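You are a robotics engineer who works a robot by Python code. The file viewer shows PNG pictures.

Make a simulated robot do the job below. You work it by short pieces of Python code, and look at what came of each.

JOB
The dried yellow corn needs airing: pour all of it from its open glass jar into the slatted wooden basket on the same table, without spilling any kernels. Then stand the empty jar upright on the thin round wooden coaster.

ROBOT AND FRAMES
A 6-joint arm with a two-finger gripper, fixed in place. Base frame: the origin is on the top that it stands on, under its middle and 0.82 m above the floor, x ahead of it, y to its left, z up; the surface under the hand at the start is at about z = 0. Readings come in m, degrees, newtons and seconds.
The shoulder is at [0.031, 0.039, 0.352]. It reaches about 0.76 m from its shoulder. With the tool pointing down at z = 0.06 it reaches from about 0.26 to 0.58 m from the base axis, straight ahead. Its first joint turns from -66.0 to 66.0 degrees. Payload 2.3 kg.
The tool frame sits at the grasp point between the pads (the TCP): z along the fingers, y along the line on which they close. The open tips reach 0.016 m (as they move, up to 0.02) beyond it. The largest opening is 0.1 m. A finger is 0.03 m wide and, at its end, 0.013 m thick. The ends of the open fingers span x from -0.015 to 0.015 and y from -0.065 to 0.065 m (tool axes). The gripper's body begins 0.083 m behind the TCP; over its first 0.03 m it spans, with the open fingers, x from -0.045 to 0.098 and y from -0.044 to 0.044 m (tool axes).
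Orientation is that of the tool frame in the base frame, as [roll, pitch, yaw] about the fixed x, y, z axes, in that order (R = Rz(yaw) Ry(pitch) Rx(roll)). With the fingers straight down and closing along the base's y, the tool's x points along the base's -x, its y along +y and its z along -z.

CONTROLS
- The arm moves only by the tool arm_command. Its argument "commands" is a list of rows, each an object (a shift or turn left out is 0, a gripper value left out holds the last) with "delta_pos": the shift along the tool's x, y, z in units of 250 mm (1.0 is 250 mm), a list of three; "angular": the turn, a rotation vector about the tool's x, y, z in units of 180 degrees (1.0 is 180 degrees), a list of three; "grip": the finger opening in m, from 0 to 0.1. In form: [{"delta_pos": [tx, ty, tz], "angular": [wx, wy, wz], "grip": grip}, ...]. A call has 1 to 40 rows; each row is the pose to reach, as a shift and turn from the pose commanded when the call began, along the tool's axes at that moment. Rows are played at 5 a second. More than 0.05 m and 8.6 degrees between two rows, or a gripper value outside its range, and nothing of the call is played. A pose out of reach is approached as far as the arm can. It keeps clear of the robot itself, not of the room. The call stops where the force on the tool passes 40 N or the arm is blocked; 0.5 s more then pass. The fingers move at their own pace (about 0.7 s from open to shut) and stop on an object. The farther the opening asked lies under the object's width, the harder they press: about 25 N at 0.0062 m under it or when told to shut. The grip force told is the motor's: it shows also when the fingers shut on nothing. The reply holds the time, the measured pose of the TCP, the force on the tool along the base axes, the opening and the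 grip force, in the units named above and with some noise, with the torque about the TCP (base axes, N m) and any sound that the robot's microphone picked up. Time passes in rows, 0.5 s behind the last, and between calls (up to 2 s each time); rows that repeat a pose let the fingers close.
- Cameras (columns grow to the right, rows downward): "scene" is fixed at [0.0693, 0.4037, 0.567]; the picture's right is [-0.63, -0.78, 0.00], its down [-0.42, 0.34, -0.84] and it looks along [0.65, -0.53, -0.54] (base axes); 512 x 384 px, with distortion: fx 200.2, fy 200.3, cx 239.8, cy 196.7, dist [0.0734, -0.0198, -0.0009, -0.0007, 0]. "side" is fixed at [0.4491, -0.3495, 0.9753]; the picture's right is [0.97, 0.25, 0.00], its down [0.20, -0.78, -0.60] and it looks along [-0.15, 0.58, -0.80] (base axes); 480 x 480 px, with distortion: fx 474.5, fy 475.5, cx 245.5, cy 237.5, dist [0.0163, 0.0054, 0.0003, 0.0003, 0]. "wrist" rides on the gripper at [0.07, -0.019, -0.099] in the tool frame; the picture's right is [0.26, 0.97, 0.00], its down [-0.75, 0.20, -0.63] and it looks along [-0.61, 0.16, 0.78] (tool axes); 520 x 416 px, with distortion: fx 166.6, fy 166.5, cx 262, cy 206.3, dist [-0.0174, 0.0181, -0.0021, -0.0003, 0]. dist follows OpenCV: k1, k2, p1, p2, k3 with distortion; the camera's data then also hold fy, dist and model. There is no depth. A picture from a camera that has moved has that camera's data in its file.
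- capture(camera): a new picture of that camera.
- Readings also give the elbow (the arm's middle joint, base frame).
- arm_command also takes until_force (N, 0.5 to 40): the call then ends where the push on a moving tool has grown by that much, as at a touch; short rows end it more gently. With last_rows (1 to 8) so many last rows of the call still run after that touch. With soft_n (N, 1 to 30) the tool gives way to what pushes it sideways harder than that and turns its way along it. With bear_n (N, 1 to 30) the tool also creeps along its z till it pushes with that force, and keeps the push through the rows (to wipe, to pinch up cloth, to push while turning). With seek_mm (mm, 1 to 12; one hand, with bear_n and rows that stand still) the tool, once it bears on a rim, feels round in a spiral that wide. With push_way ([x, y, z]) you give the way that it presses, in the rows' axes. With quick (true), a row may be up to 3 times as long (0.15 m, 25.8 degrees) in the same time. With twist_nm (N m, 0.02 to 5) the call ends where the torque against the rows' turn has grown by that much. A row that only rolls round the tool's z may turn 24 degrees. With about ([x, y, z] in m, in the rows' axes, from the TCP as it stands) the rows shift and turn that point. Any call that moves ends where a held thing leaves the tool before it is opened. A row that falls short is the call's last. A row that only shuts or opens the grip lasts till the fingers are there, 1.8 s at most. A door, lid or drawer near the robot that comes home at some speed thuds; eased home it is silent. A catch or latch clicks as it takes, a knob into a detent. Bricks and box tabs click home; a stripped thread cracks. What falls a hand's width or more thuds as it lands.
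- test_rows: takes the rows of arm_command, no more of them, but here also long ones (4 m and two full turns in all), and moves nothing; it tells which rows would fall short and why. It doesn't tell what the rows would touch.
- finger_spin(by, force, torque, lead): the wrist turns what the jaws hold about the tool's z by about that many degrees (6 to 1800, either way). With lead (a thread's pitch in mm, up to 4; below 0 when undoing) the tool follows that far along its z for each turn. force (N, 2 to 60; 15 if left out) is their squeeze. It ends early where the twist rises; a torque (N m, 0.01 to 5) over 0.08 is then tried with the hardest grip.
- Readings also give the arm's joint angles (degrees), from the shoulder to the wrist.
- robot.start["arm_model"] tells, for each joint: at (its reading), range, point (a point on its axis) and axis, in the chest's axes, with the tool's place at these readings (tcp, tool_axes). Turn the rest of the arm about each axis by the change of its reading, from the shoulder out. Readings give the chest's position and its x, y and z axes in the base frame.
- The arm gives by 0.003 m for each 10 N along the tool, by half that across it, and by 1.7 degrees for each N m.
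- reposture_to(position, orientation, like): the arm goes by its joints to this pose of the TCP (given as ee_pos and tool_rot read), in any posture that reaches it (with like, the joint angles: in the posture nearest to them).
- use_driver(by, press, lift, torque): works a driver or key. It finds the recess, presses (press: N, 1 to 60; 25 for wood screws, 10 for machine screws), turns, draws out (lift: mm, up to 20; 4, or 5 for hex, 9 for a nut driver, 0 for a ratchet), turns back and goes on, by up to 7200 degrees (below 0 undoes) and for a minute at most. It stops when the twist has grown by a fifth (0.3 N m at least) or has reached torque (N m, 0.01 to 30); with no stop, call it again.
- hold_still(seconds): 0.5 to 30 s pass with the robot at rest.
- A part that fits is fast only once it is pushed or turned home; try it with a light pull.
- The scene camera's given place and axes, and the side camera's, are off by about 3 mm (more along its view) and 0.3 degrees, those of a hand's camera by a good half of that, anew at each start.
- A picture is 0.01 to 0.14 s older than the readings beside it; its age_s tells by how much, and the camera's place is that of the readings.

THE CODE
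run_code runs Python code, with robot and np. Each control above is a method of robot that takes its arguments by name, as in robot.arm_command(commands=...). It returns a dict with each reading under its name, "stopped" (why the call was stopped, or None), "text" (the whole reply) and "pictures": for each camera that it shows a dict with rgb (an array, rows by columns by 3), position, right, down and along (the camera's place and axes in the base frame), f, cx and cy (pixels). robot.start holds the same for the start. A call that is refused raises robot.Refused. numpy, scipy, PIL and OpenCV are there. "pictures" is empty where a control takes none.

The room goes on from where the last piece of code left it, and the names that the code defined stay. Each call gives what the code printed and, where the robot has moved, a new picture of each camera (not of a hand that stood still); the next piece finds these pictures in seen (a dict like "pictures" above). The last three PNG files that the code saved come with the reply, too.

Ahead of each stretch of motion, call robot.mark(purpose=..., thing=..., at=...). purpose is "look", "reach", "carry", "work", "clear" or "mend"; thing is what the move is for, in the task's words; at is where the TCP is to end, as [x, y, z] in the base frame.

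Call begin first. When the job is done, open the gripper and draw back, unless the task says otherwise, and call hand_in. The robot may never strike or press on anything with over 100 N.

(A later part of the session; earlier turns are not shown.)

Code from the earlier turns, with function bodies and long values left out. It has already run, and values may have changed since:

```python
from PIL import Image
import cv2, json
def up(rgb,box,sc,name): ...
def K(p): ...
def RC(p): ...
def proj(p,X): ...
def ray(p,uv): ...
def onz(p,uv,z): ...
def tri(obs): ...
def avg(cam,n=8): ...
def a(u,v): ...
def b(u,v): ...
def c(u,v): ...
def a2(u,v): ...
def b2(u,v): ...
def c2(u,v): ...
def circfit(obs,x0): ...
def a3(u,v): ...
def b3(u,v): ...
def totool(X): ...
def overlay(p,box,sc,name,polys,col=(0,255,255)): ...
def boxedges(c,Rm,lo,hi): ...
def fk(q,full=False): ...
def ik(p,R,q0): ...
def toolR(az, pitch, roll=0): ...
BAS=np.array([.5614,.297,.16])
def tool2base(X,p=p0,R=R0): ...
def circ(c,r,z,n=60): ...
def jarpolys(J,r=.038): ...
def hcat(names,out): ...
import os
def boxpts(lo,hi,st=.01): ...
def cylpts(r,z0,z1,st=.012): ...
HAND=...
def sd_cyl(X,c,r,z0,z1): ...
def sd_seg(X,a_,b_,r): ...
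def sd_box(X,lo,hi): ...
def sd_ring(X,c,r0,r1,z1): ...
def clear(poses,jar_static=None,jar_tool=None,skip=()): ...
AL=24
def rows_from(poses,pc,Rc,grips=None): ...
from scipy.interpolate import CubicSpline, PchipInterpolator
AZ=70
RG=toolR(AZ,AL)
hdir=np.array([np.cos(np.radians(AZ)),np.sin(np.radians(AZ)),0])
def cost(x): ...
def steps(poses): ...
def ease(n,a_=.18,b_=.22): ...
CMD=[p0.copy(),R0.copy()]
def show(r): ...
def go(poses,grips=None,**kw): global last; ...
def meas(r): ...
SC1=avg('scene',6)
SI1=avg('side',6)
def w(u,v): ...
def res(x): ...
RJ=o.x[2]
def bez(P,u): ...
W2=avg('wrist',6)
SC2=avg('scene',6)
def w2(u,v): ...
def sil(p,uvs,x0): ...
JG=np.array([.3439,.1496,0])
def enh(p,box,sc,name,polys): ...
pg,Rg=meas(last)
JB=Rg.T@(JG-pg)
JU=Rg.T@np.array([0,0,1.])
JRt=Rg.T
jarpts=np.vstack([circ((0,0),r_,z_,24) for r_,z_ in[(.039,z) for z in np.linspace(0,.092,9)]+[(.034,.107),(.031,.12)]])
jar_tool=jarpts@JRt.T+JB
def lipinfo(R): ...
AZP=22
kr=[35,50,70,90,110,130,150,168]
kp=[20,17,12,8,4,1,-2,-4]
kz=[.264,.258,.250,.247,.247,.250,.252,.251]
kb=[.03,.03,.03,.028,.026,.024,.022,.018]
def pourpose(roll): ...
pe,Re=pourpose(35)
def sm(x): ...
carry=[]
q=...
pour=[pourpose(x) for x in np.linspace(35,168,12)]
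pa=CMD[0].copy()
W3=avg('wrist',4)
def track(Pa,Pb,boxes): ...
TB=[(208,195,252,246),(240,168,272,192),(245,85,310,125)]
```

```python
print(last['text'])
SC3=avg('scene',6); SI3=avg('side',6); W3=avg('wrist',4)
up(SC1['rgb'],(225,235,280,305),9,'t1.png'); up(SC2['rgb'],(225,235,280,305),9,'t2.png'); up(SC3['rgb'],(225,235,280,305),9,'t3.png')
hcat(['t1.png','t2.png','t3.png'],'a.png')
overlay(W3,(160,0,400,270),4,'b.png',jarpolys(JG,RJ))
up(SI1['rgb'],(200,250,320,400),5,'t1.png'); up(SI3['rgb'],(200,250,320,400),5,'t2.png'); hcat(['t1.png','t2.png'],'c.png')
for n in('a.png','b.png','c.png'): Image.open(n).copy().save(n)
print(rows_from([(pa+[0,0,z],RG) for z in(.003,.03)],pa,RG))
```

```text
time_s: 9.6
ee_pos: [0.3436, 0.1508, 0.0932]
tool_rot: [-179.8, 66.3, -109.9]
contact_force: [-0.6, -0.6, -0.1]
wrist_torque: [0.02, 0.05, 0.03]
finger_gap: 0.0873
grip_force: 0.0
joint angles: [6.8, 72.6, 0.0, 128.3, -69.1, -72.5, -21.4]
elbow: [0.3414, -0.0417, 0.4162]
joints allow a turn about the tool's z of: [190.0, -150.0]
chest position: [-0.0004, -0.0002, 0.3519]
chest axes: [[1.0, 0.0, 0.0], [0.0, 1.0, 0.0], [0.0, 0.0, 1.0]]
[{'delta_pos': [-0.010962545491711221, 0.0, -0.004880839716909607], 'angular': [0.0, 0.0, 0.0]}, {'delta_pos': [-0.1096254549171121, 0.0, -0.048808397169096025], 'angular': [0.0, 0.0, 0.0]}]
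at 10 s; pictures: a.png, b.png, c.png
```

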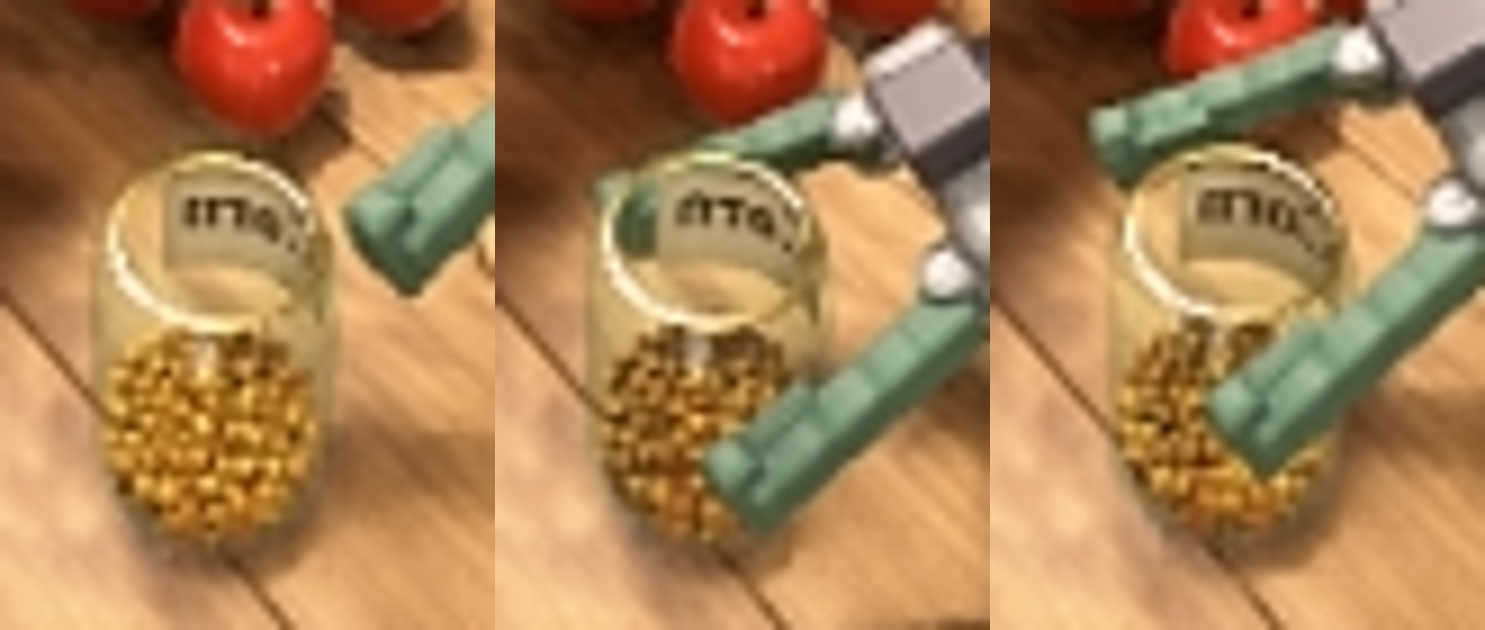

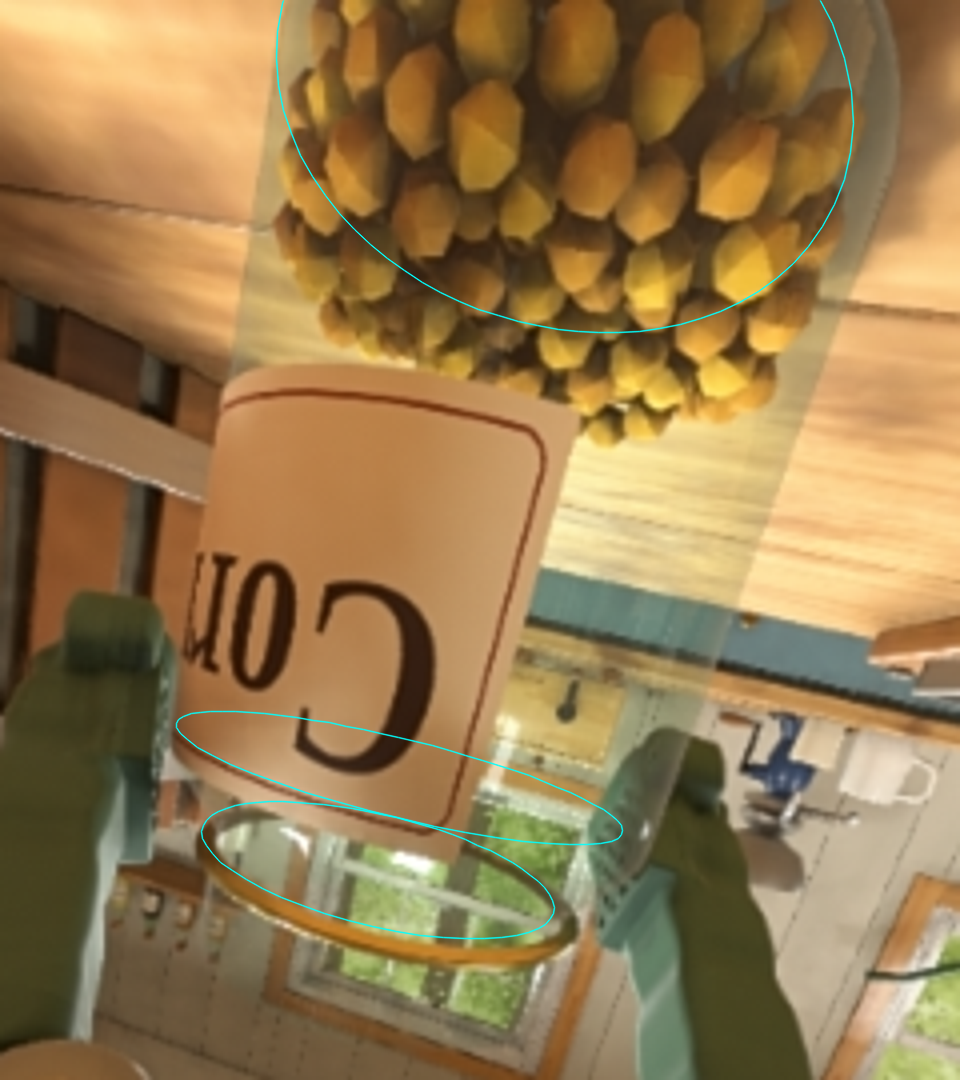

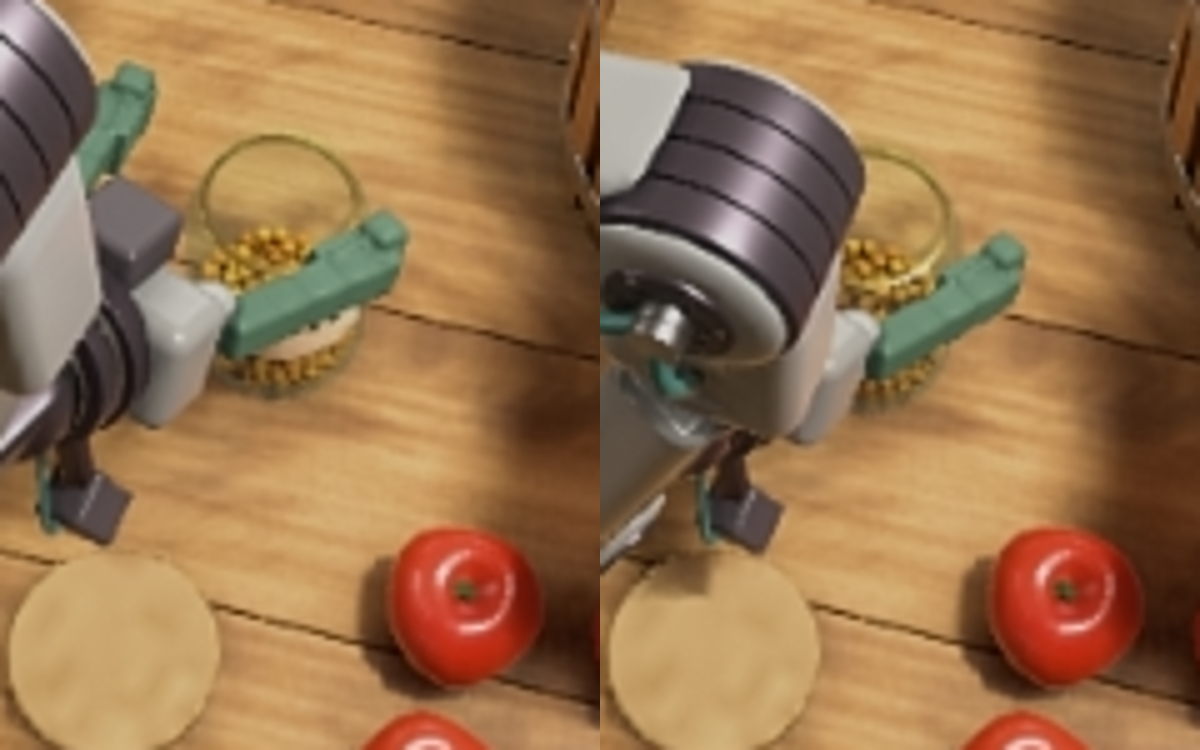

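```python
def w3(u,v): return np.array([160+u/4-.5,v/4-.5])
uvs=[w3(268,60),w3(250,200),w3(232,350),w3(178,700),w3(860,270),w3(806,420),w3(760,545),w3(716,670)]
x,f=sil(W3,uvs,[.34,.14,0,0]); print(x,f)
overlay(W3,(160,0,400,270),4,'a.png',jarpolys(x[:2],RJ))
# pad corners of the +y finger, in the tool frame
pm,Rm=meas(last)
def ontoolx(P,uv,xx,pm=pm,Rm=Rm):
    o=(P['position']-pm)@Rm; d=ray(P,uv)[0]@Rm; return (o+d*(xx-o[0])/d[0]).round(4)
up(W3['rgb'],(290,170,370,260),10,'b.png')
up(W3['rgb'],(150,135,230,235),10,'c.png')
```

```text
[0.339755   0.14241416 0.00288262 0.01376174] [ 0.0001  0.0001 -0.0002  0.0001 -0.      0.0001 -0.      0.    ]
at 10 s; pictures: a.png, b.png, c.png
```

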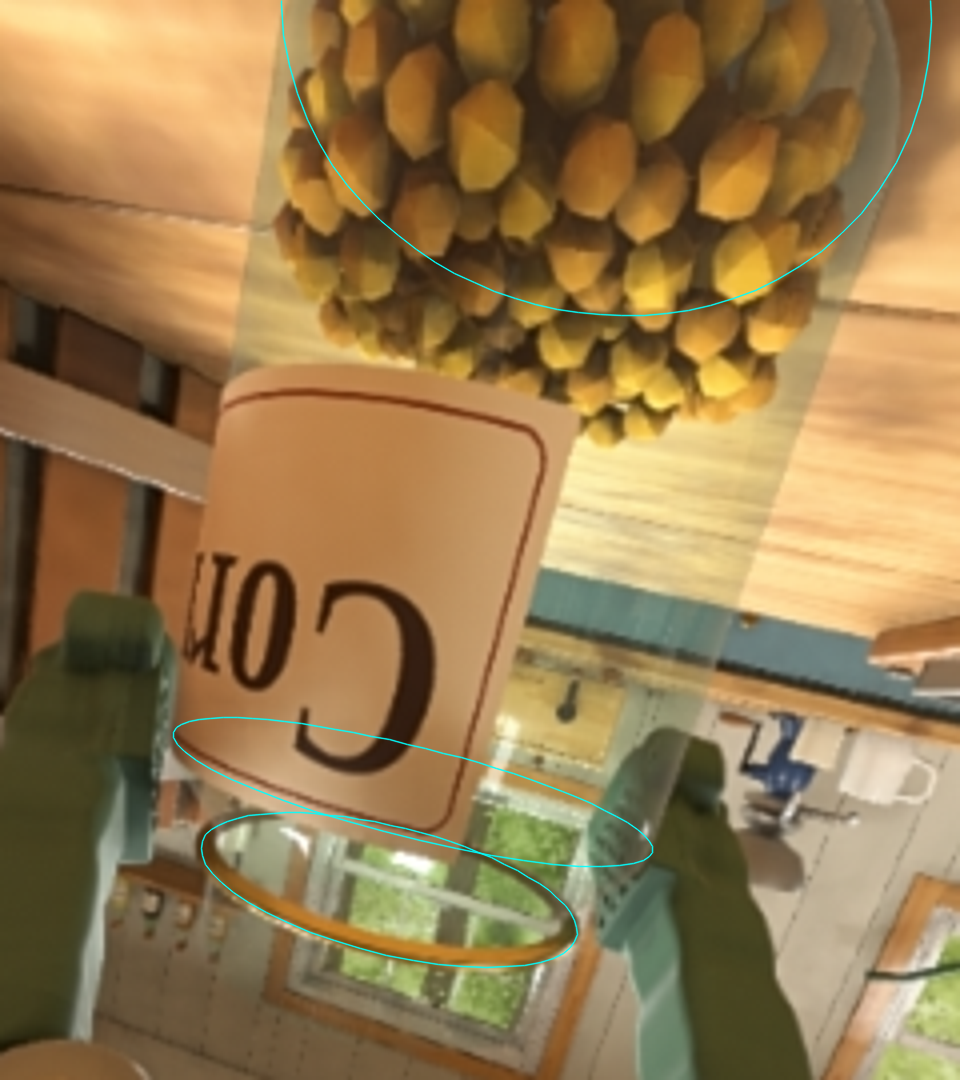

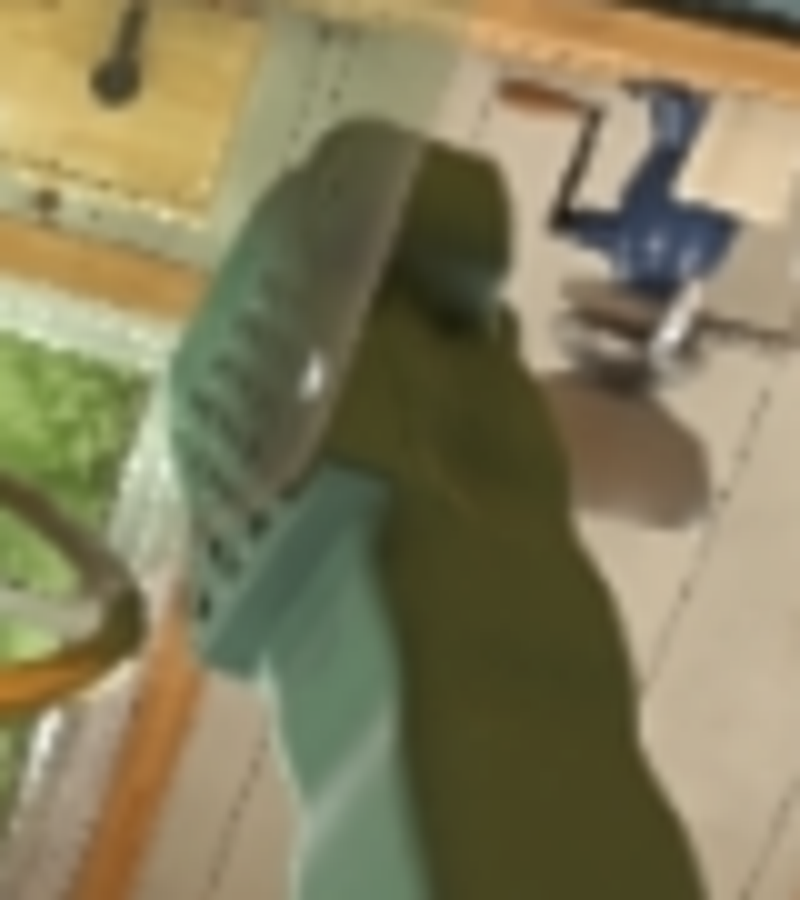

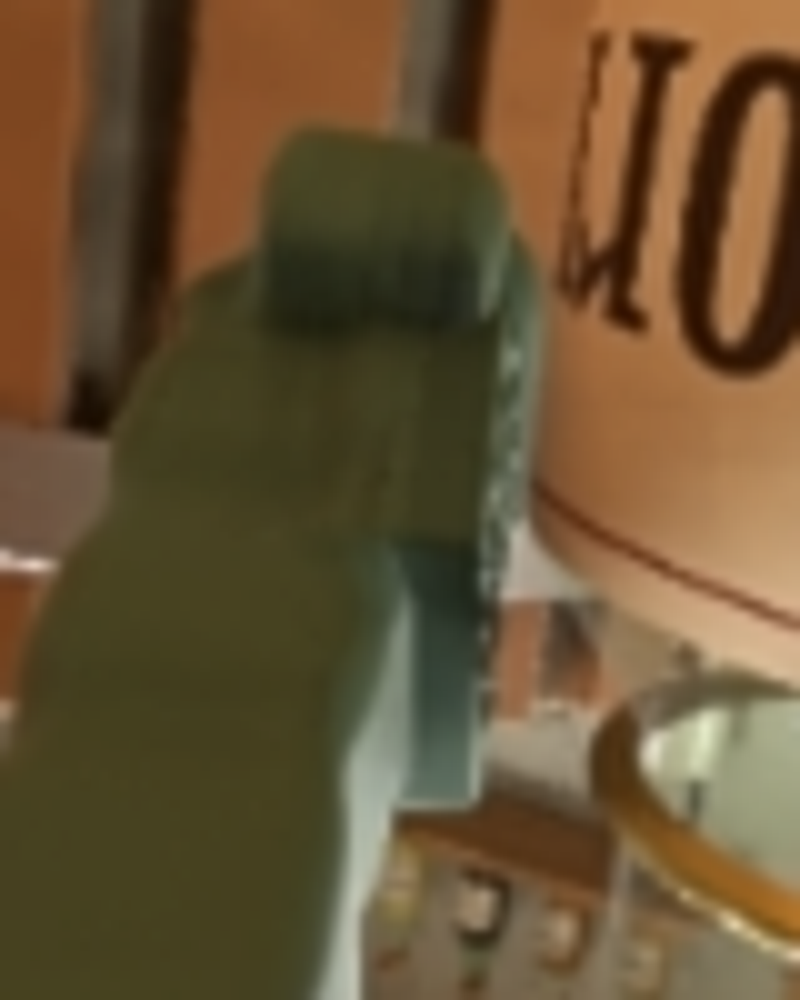

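```python
def wb(u,v): return np.array([290+u/10-.5,170+v/10-.5])
def wc(u,v): return np.array([150+u/10-.5,135+v/10-.5])
def rt(uv):
    return (W3['position']-pm)@Rm, ray(W3,uv)[0]@Rm
# mirrored triangulation: the same corner on both fingers
def mir(ur,ul):
    o,d1=rt(ur); _,d2=rt(ul); M=np.array([1,-1,1.]); A=np.zeros((3,3));b_=np.zeros(3)
    for oo,dd in((o,d1),(o*M,d2*M)):
        Pm=np.eye(3)-np.outer(dd,dd);A+=Pm;b_+=Pm@oo
    return np.linalg.solve(A,b_).round(4)
print('rear near corner',mir(wb(328,463),wc(475,543)))
print('rear far corner',mir(wb(195,660),wc(478,803)))
print('front far corner',mir(wb(172,375),wc(535,490)))
print('front near corner',mir(wb(290,175),wc(525,235)))
```

```text
rear near corner [ 0.0085  0.0392 -0.02  ]
rear far corner [-0.0102  0.0383 -0.0213]
front far corner [-0.0093  0.0437  0.0117]
front near corner [0.01   0.0461 0.0151]
at 10 s; pictures: none, as the robot has not moved
```

```python
JAR=np.array([.3398,.1424,0])
PG=JAR-.001*hdir+[0,0,.061]
# keep the commanded pose's small offset from the measured one
pa=CMD[0].copy(); print(pm-pa)
poses=[(bez([pa,PG+[0,0,.022],PG],u),RG) for u in(0.05,.25,.5,.75,.93,1,1)]
robot.mark(purpose='mend',thing='the jar of corn, gripped anew after it stayed behind on the lift',at=PG.round(4).tolist())
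r=go(poses+[poses[-1]]*2,[.1]*7+[0.,0.])
W4=avg('wrist',4)
overlay(W4,(150,50,380,310),4,'a.png',jarpolys(JAR,RJ))
```

```text
[-0.00025206  0.00069553  0.0002    ]
{'stopped': None, 'time_s': 12.2, 'ee_pos': [0.3393, 0.1415, 0.0623], 'tool_rot': [179.6, 65.9, -110.6], 'contact_force': [0.4, -0.4, 0.2], 'mean force': [0.15, -0.23, 0.23], 'wrist_torque': [0.01, 0.03, 0.04], 'finger_gap': 0.0835, 'grip_force': 25.1, 'joint angles': [8.7, 79.0, 0.0, 124.0, -70.1, -72.2, -23.6], 'elbow': [0.3439, -0.0519, 0.3837], "joints allow a turn about the tool's z of": [190.0, -140.0]}
at 12 s; pictures: scene, wrist, side, a.png
```

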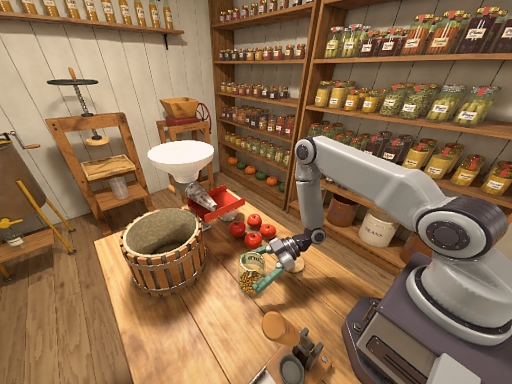

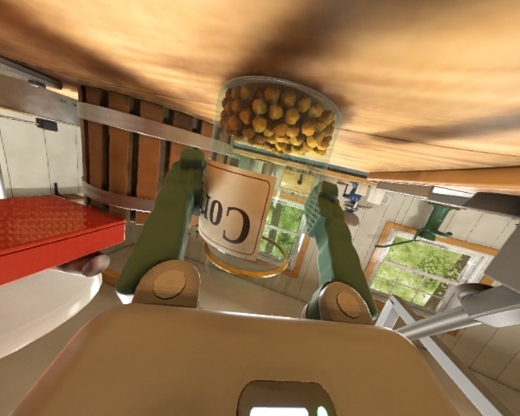

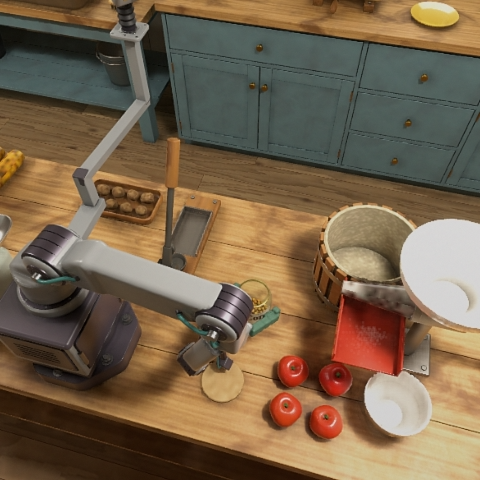

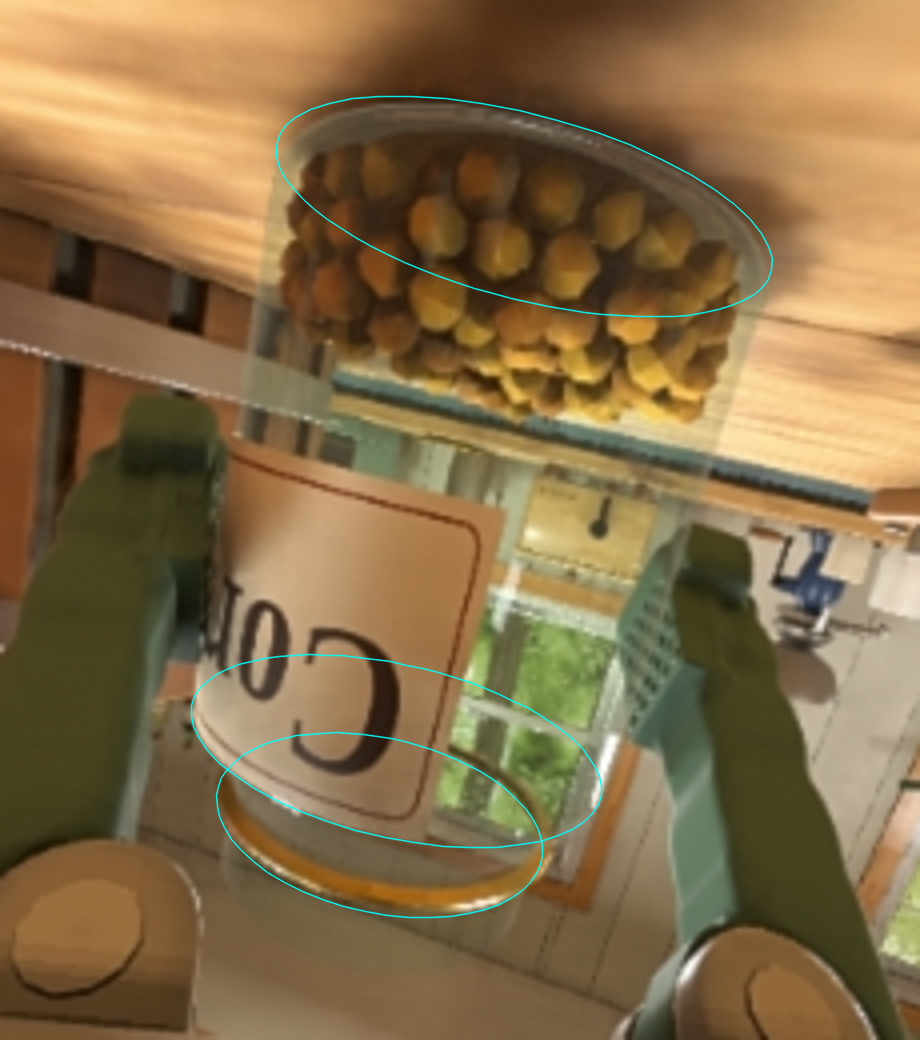

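```python
pg,Rg=meas(last)
robot.mark(purpose='carry',thing='the jar of corn, to the slatted basket',at=pe.round(4).tolist())
pa=CMD[0].copy()
r=go([(pa+[0,0,z],RG) for z in(.003,.009,.018,.026,.03)],[0.]*5)
W5=avg('wrist',4)
print(track(W4,W5,TB))
up(W4['rgb'],(150,50,380,310),3,'t1.png');up(W5['rgb'],(150,50,380,310),3,'t2.png');hcat(['t1.png','t2.png'],'a.png'); os.remove('t1.png');os.remove('t2.png')
```

```text
{'stopped': None, 'time_s': 13.5, 'ee_pos': [0.3382, 0.1423, 0.0926], 'tool_rot': [180.0, 66.2, -110.1], 'contact_force': [0.4, 0.1, -2.8], 'wrist_torque': [0.0, 0.02, 0.0], 'finger_gap': 0.0835, 'grip_force': 24.9, 'joint angles': [8.7, 73.2, 0.0, 128.8, -70.4, -72.2, -22.7], 'elbow': [0.3381, -0.0528, 0.4119], "joints allow a turn about the tool's z of": [190.0, -150.0]}
[(0.0, 0.0, 1.0), (0.0, 0.0, 0.96), (0.0, 0.75, 0.4)]
at 14 s; pictures: scene, wrist, side, a.png
```

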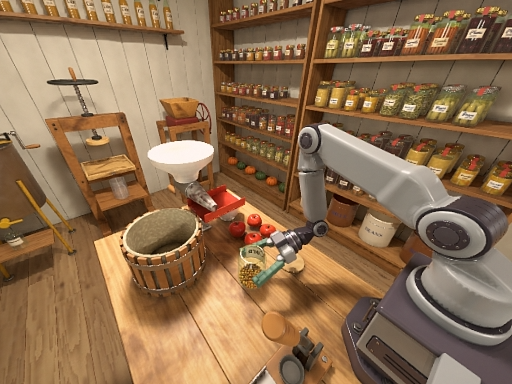

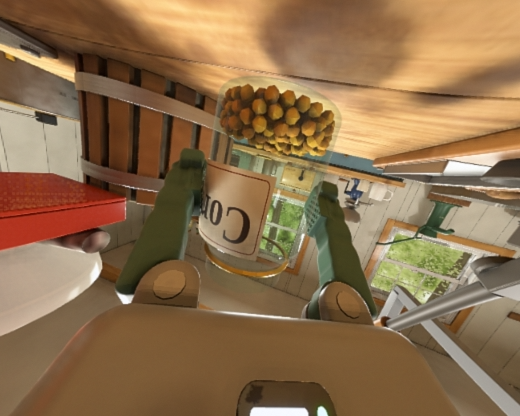

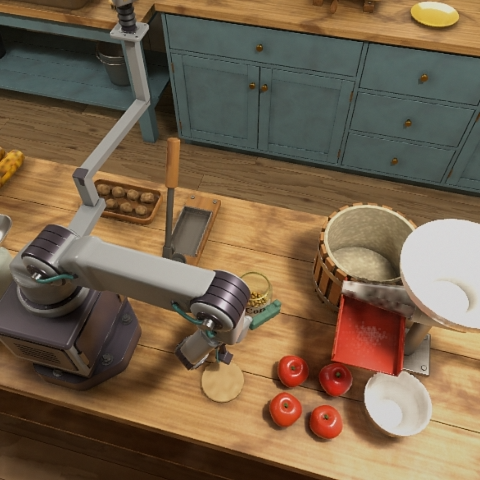

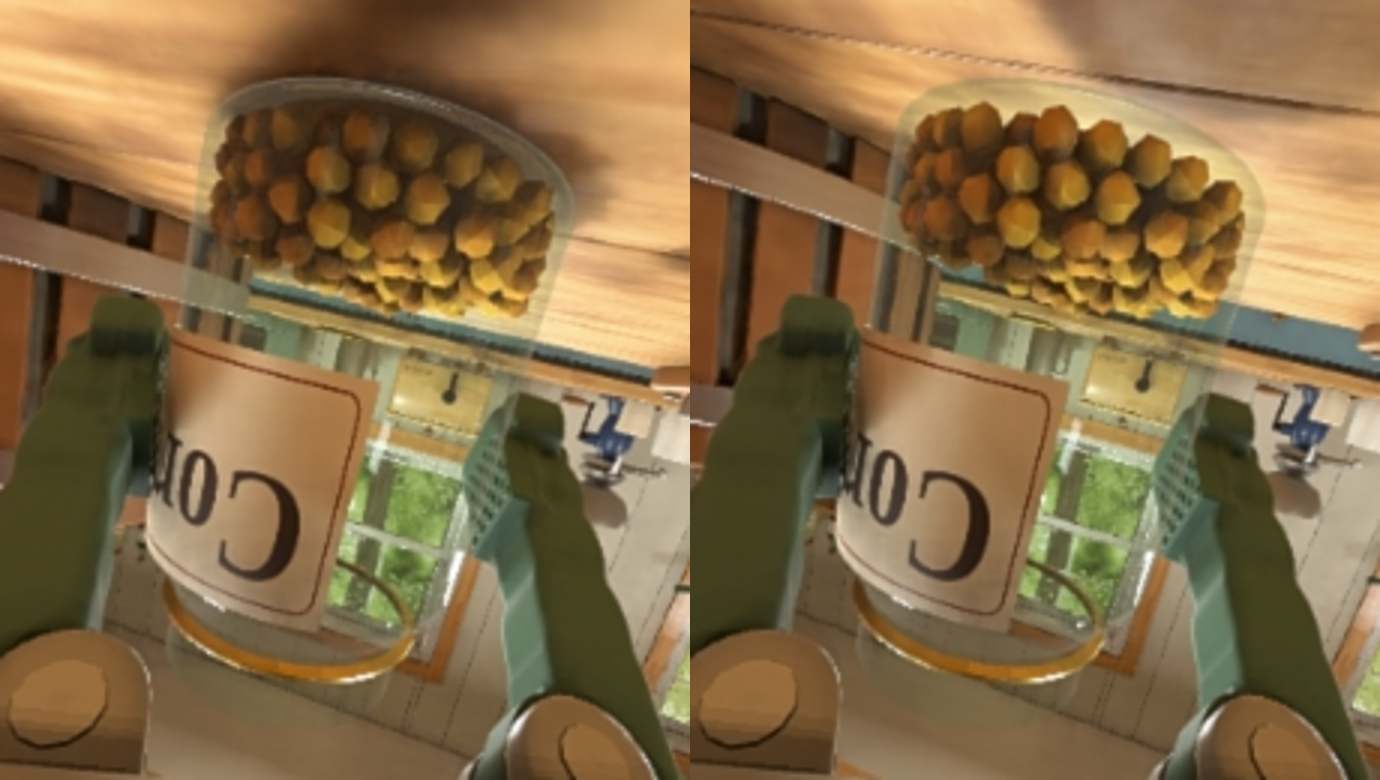

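```python
JG=np.array([.3399,.1424,0]); JB=Rg.T@(JG-pg); JU=Rg.T@np.array([0,0,1.]); jar_tool=jarpts@Rg+JB
pe,Re=pourpose(35); pa=CMD[0].copy()
carry=[]
for u in ease(25,.2,.25)[1:]:
    p=bez([pa,pa+[0.005,0.005,.13],np.array([.395,.225,.30]),pe],u)
    k=sm((u-.15)/.85); k2=np.clip((u-.55)/.45,0,1); k2=k2*k2*(2-k2)
    carry.append((p,toolR(AZ+(AZP-AZ)*k,AL+(20-AL)*k2,35*k2)))
q=[8.7,73,128.8,-70,-72,-22.6]; qs=[]
for p,R in carry:
    q,e=ik(p,R,q); qs.append(q)
qs=np.array(qs); print(qs.min(0).round(),qs.max(0).round())
cl=clear(carry,jar_tool=jar_tool); st=steps([tuple(CMD)]+carry); print(cl,st)
t=robot.test_rows(commands=rows_from(carry,*CMD))['text']; print(t)
assert st[1]<8.4 and qs[:,2].max()<145.5 and cl['basket'][0]>.02 and t=='every row is in reach'
r=go(carry,[0.]*len(carry))
W6=avg('wrist',4); print(track(W4,W6,TB[:2]))
```

```text
[-40.  34.  87. -71. -72. -22.] [  9.  72. 143.  31. -34.  16.]
{'table': (0.032, 'jar', 0), 'basket': (0.029, 'jar', 24), 'lever': (0.126, 'body', 18), 'cracker': (0.102, 'fingers', 0), 'tray': (0.064, 'fingers', 14), 'spout': (0.06, 'fingers', 12), 'hopper': (0.095, 'fingers', 19), 'tomatoes': (0.045, 'fingers', 0), 'base': (0.112, 'body', 0)} (np.float64(0.02618833327056505), np.float64(6.71963329132187))
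every row is in reach
{'stopped': None, 'time_s': 19.0, 'ee_pos': [0.552, 0.3816, 0.266], 'tool_rot': [122.1, 50.4, 138.0], 'contact_force': [0.6, -0.2, -3.2], 'wrist_torque': [-0.04, 0.01, -0.03], 'finger_gap': 0.0835, 'grip_force': 24.7, 'joint angles': [-39.8, 53.2, 0.0, 87.6, 30.6, -34.0, 15.0], 'elbow': [0.2314, 0.1931, 0.5099], "joints allow a turn about the tool's z of": [150.0, -180.0]}
[(0.0, 0.0, 0.78), (-0.25, 0.0, 0.29)]
at 19 s; pictures: scene, wrist, side
```

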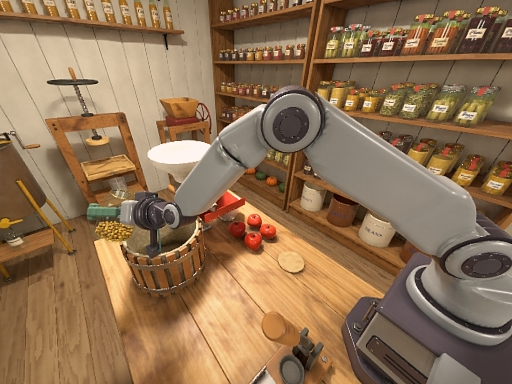

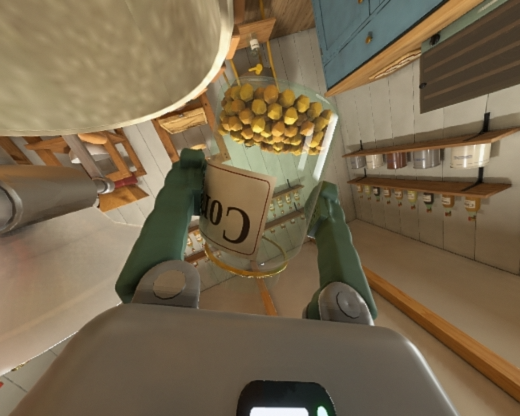

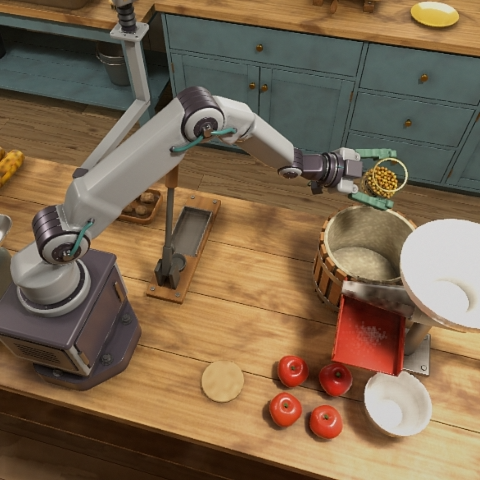

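```python
pm,Rm=meas(last)
def front(P,X):
    X=np.array(X); Y=(X-P['position'])@RC(P).T; return X[(Y[:,2]>.3*np.linalg.norm(Y,axis=1))]
pts=front(W6,circ(BAS,.096,.16,90))
overlay(W6,(0,0,360,300),3,'a.png',[pts[i:i+1] for i in range(len(pts))])
SI6=avg('side',6)
off,u,tilt=lipinfo(Rm)
mouth=circ((0,0),.0325,.1075)@Rg+JB
overlay(SI6,(300,130,440,320),6,'b.png',[circ(BAS,.096,.16),mouth@Rm.T+pm,np.array([[*(pm+off)[:2],.16]])])
print(pm+off,tilt)
```

```text
[0.5608305  0.32747299 0.29947013] 32.52051962592995
at 19 s; pictures: a.png, b.png
```

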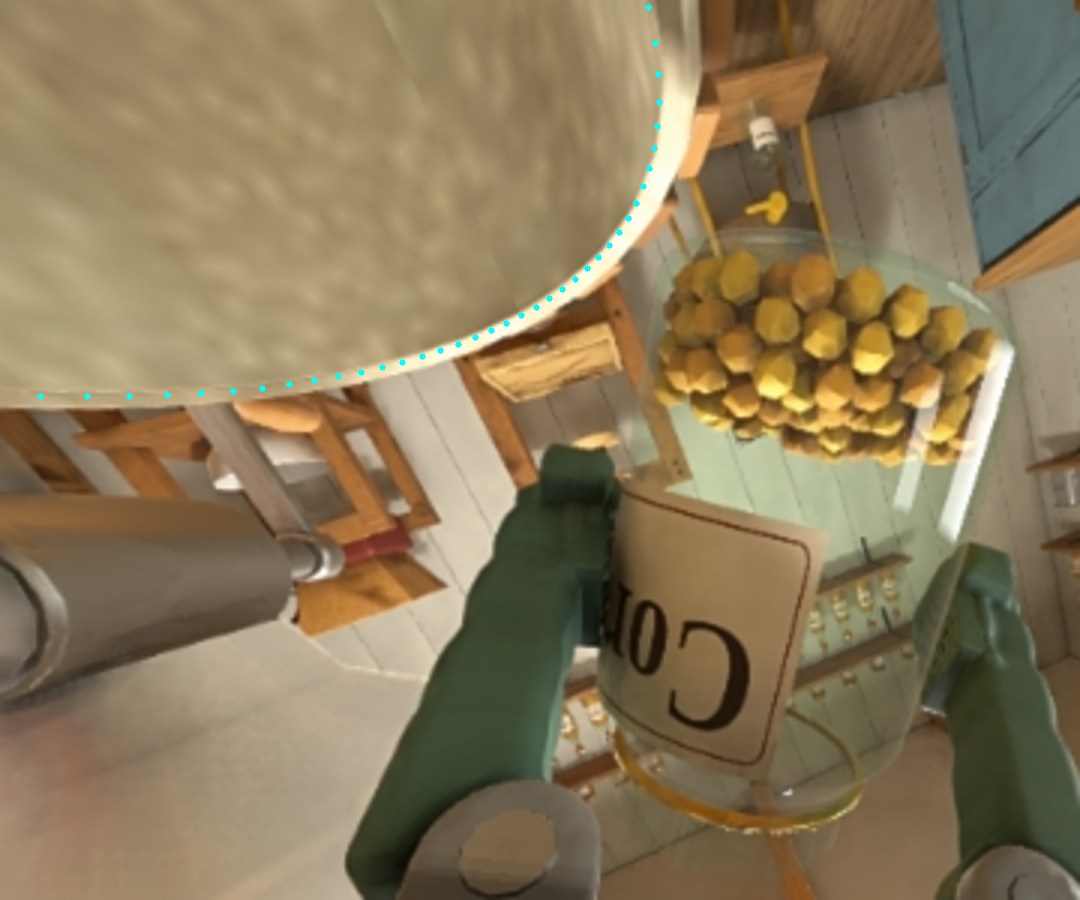

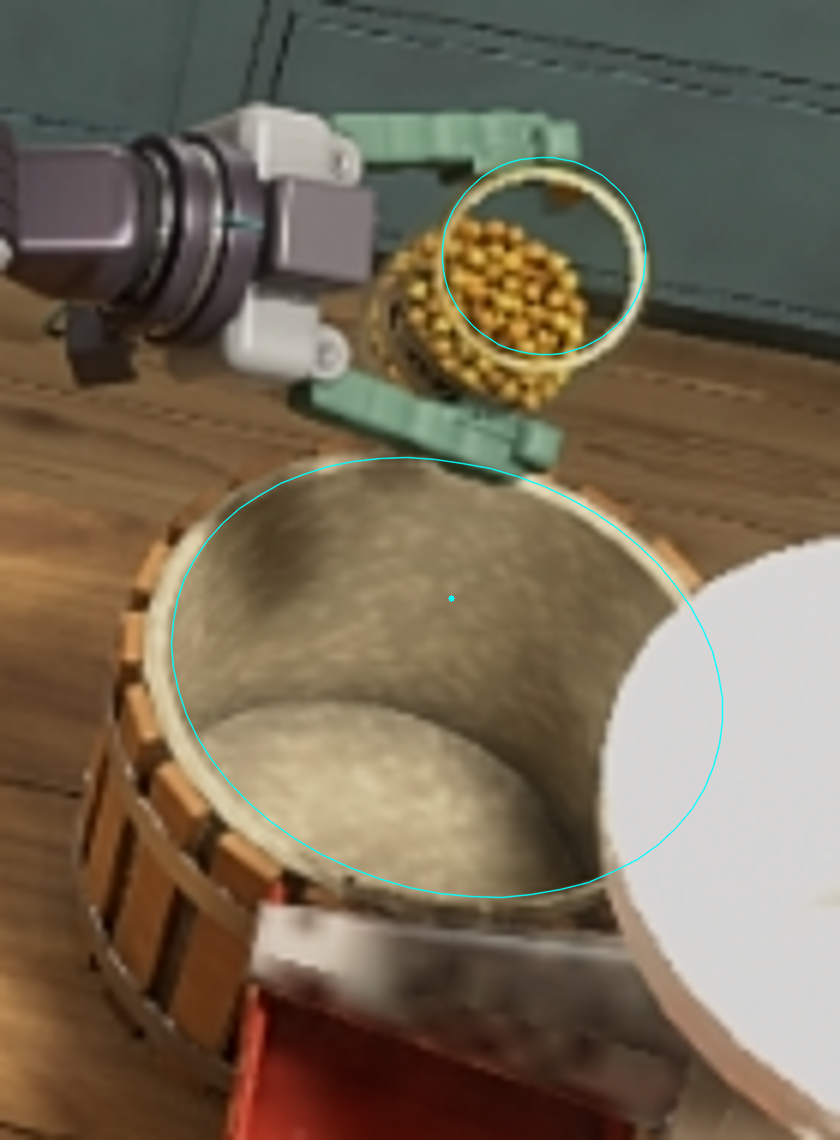

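```python
rolls=np.r_[37.5,42,48,54,60,65,70,np.arange(73.5,113,2.5),113,114]
pour=[pourpose(x) for x in rolls]
cl=clear(pour,jar_tool=jar_tool); st=steps([tuple(CMD)]+pour); print(len(pour),cl,st)
t=robot.test_rows(commands=rows_from(pour,*CMD))['text']; print(t)
assert cl['basket'][0]>.018 and t=='every row is in reach'
robot.mark(purpose='work',thing='pour the corn from the jar into the slatted basket',at=pourpose(168)[0].round(4).tolist())
r=go(pour,[0.]*len(pour))
W7=avg('wrist',3); SI7=avg('side',3); print(track(W4,W7,TB[:2]))
up(W7['rgb'],(100,30,400,330),3,'a.png'); up(SI7['rgb'],(300,130,440,320),6,'b.png')
```

```text
25 {'table': (0.184, 'fingers', 20), 'basket': (0.021, 'fingers', 9), 'lever': (0.169, 'body', 0), 'cracker': (0.221, 'body', 24), 'tray': (0.111, 'body', 24), 'spout': (0.123, 'body', 24), 'hopper': (0.083, 'jar', 24), 'tomatoes': (0.25, 'body', 24), 'base': (0.269, 'body', 24)} (np.float64(0.0037401495658202504), np.float64(6.1976493002051445))
every row is in reach
{'stopped': None, 'time_s': 24.3, 'ee_pos': [0.5647, 0.3663, 0.2487], 'tool_rot': [93.5, -23.8, 110.6], 'contact_force': [-0.1, 0.7, -3.6], 'wrist_torque': [-0.07, 0.04, -0.03], 'finger_gap': 0.0835, 'grip_force': 25.0, 'joint angles': [-38.1, 63.3, 0.0, 88.2, 18.6, -59.6, 105.1], 'elbow': [0.2571, 0.2028, 0.4624], "joints allow a turn about the tool's z of": [60.0, -270.0]}
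[(0.0, 0.0, 0.67), (-3.25, -0.75, 0.42)]
at 25 s; pictures: scene, wrist, side, a.png, b.png
```

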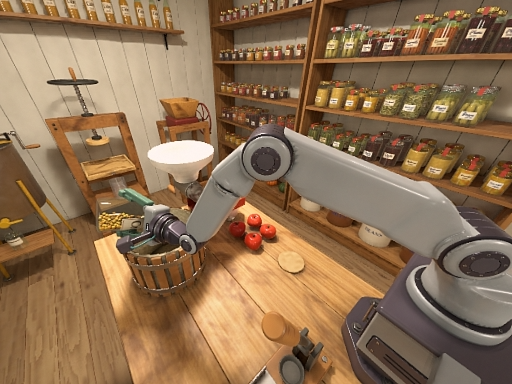

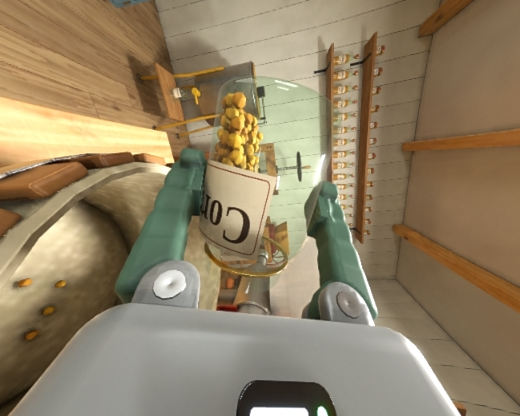

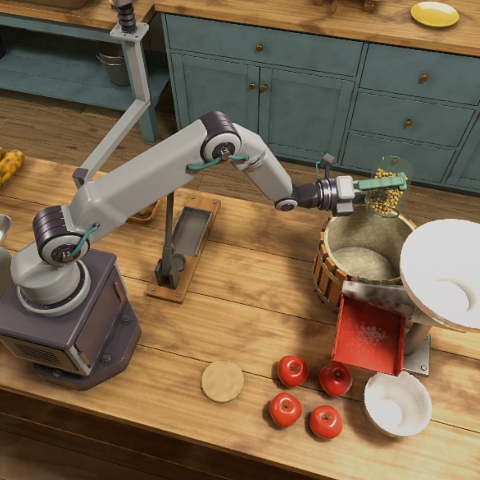

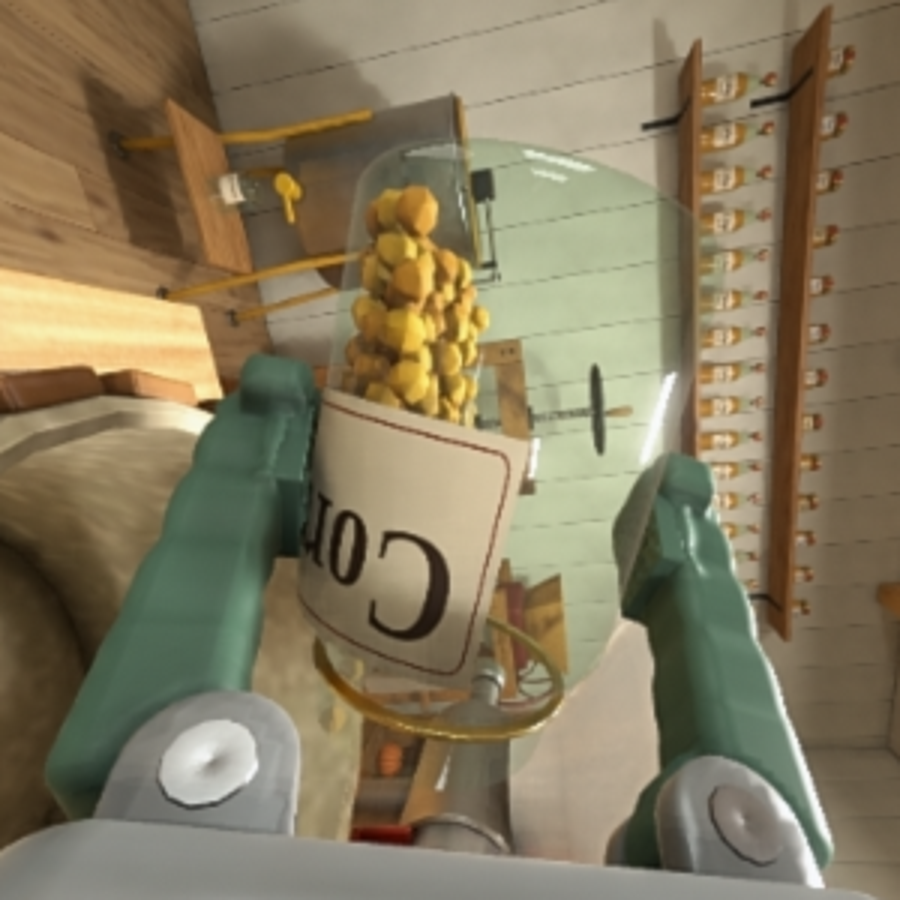

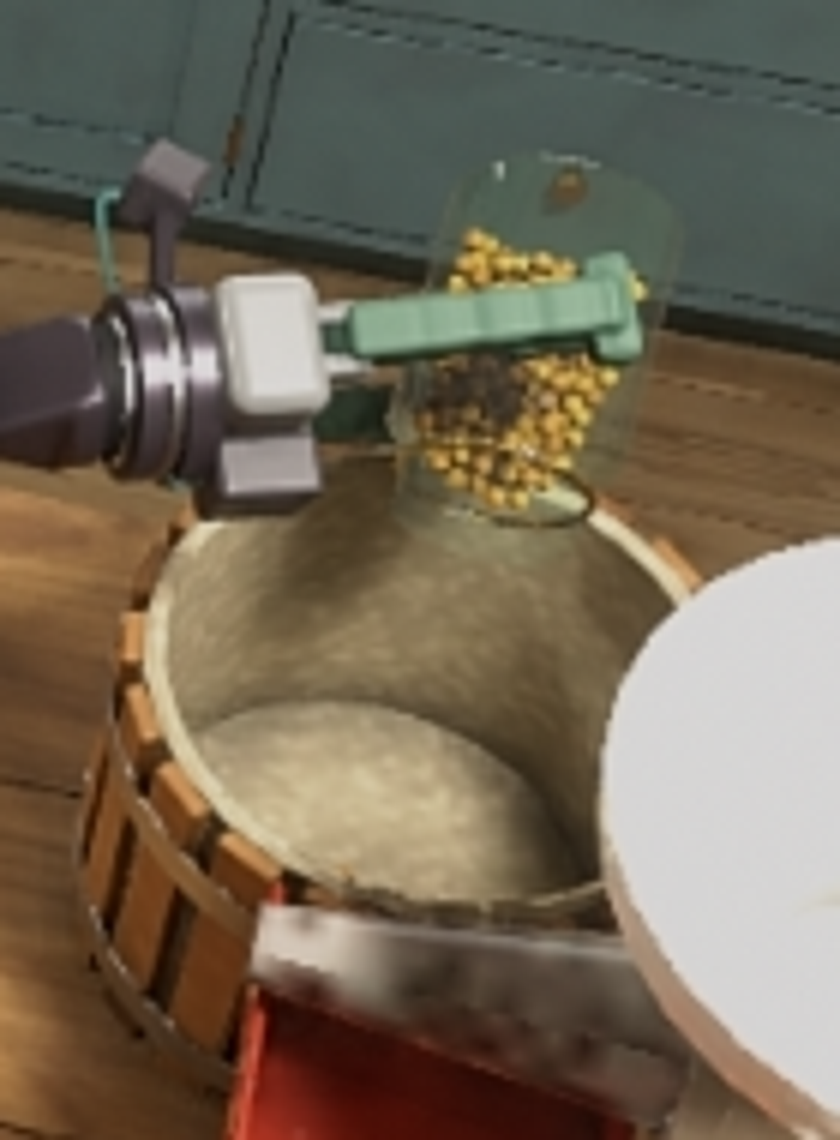

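```python
rolls=np.r_[115,np.arange(116.5,141,1.75),np.arange(143.5,166,3),167,168,168]
pour=[pourpose(x) for x in rolls]
cl=clear(pour,jar_tool=jar_tool); st=steps([tuple(CMD)]+pour); print(len(pour),cl,st)
t=robot.test_rows(commands=rows_from(pour,*CMD))['text']; print(t)
assert cl['basket'][0]>.017 and t=='every row is in reach'
r=go(pour,[0.]*len(pour))
W8=avg('wrist',3); SI8=avg('side',3); SC8=avg('scene',3); print(track(W4,W8,TB[:2]))
up(W8['rgb'],(100,30,400,416),3,'a.png'); up(SI8['rgb'],(300,130,440,320),6,'b.png'); up(SC8['rgb'],(90,150,230,310),6,'c.png')
```

```text
26 {'table': (0.182, 'body', 15), 'basket': (0.019, 'body', 15), 'lever': (0.166, 'body', 23), 'cracker': (0.201, 'body', 24), 'tray': (0.045, 'body', 25), 'spout': (0.059, 'body', 23), 'hopper': (0.04, 'fingers', 24), 'tomatoes': (0.197, 'body', 25), 'base': (0.244, 'body', 25)} (np.float64(0.004610104787403606), np.float64(4.299776229746258))
every row is in reach
{'stopped': None, 'time_s': 30.7, 'ee_pos': [0.5592, 0.3122, 0.2527], 'tool_rot': [71.4, -77.5, 130.1], 'contact_force': [-0.1, -0.6, -3.5], 'wrist_torque': [0.02, 0.01, 0.0], 'finger_gap': 0.0835, 'grip_force': 24.9, 'joint angles': [-32.8, 63.7, 0.0, 97.8, 11.2, -75.8, 164.6], 'elbow': [0.2756, 0.1778, 0.4596], "joints allow a turn about the tool's z of": [0.0, -330.0]}
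[(0.0, 0.0, 0.83), (-0.25, 0.0, 0.78)]
at 31 s; pictures: scene, wrist, side, a.png, b.png, c.png
```

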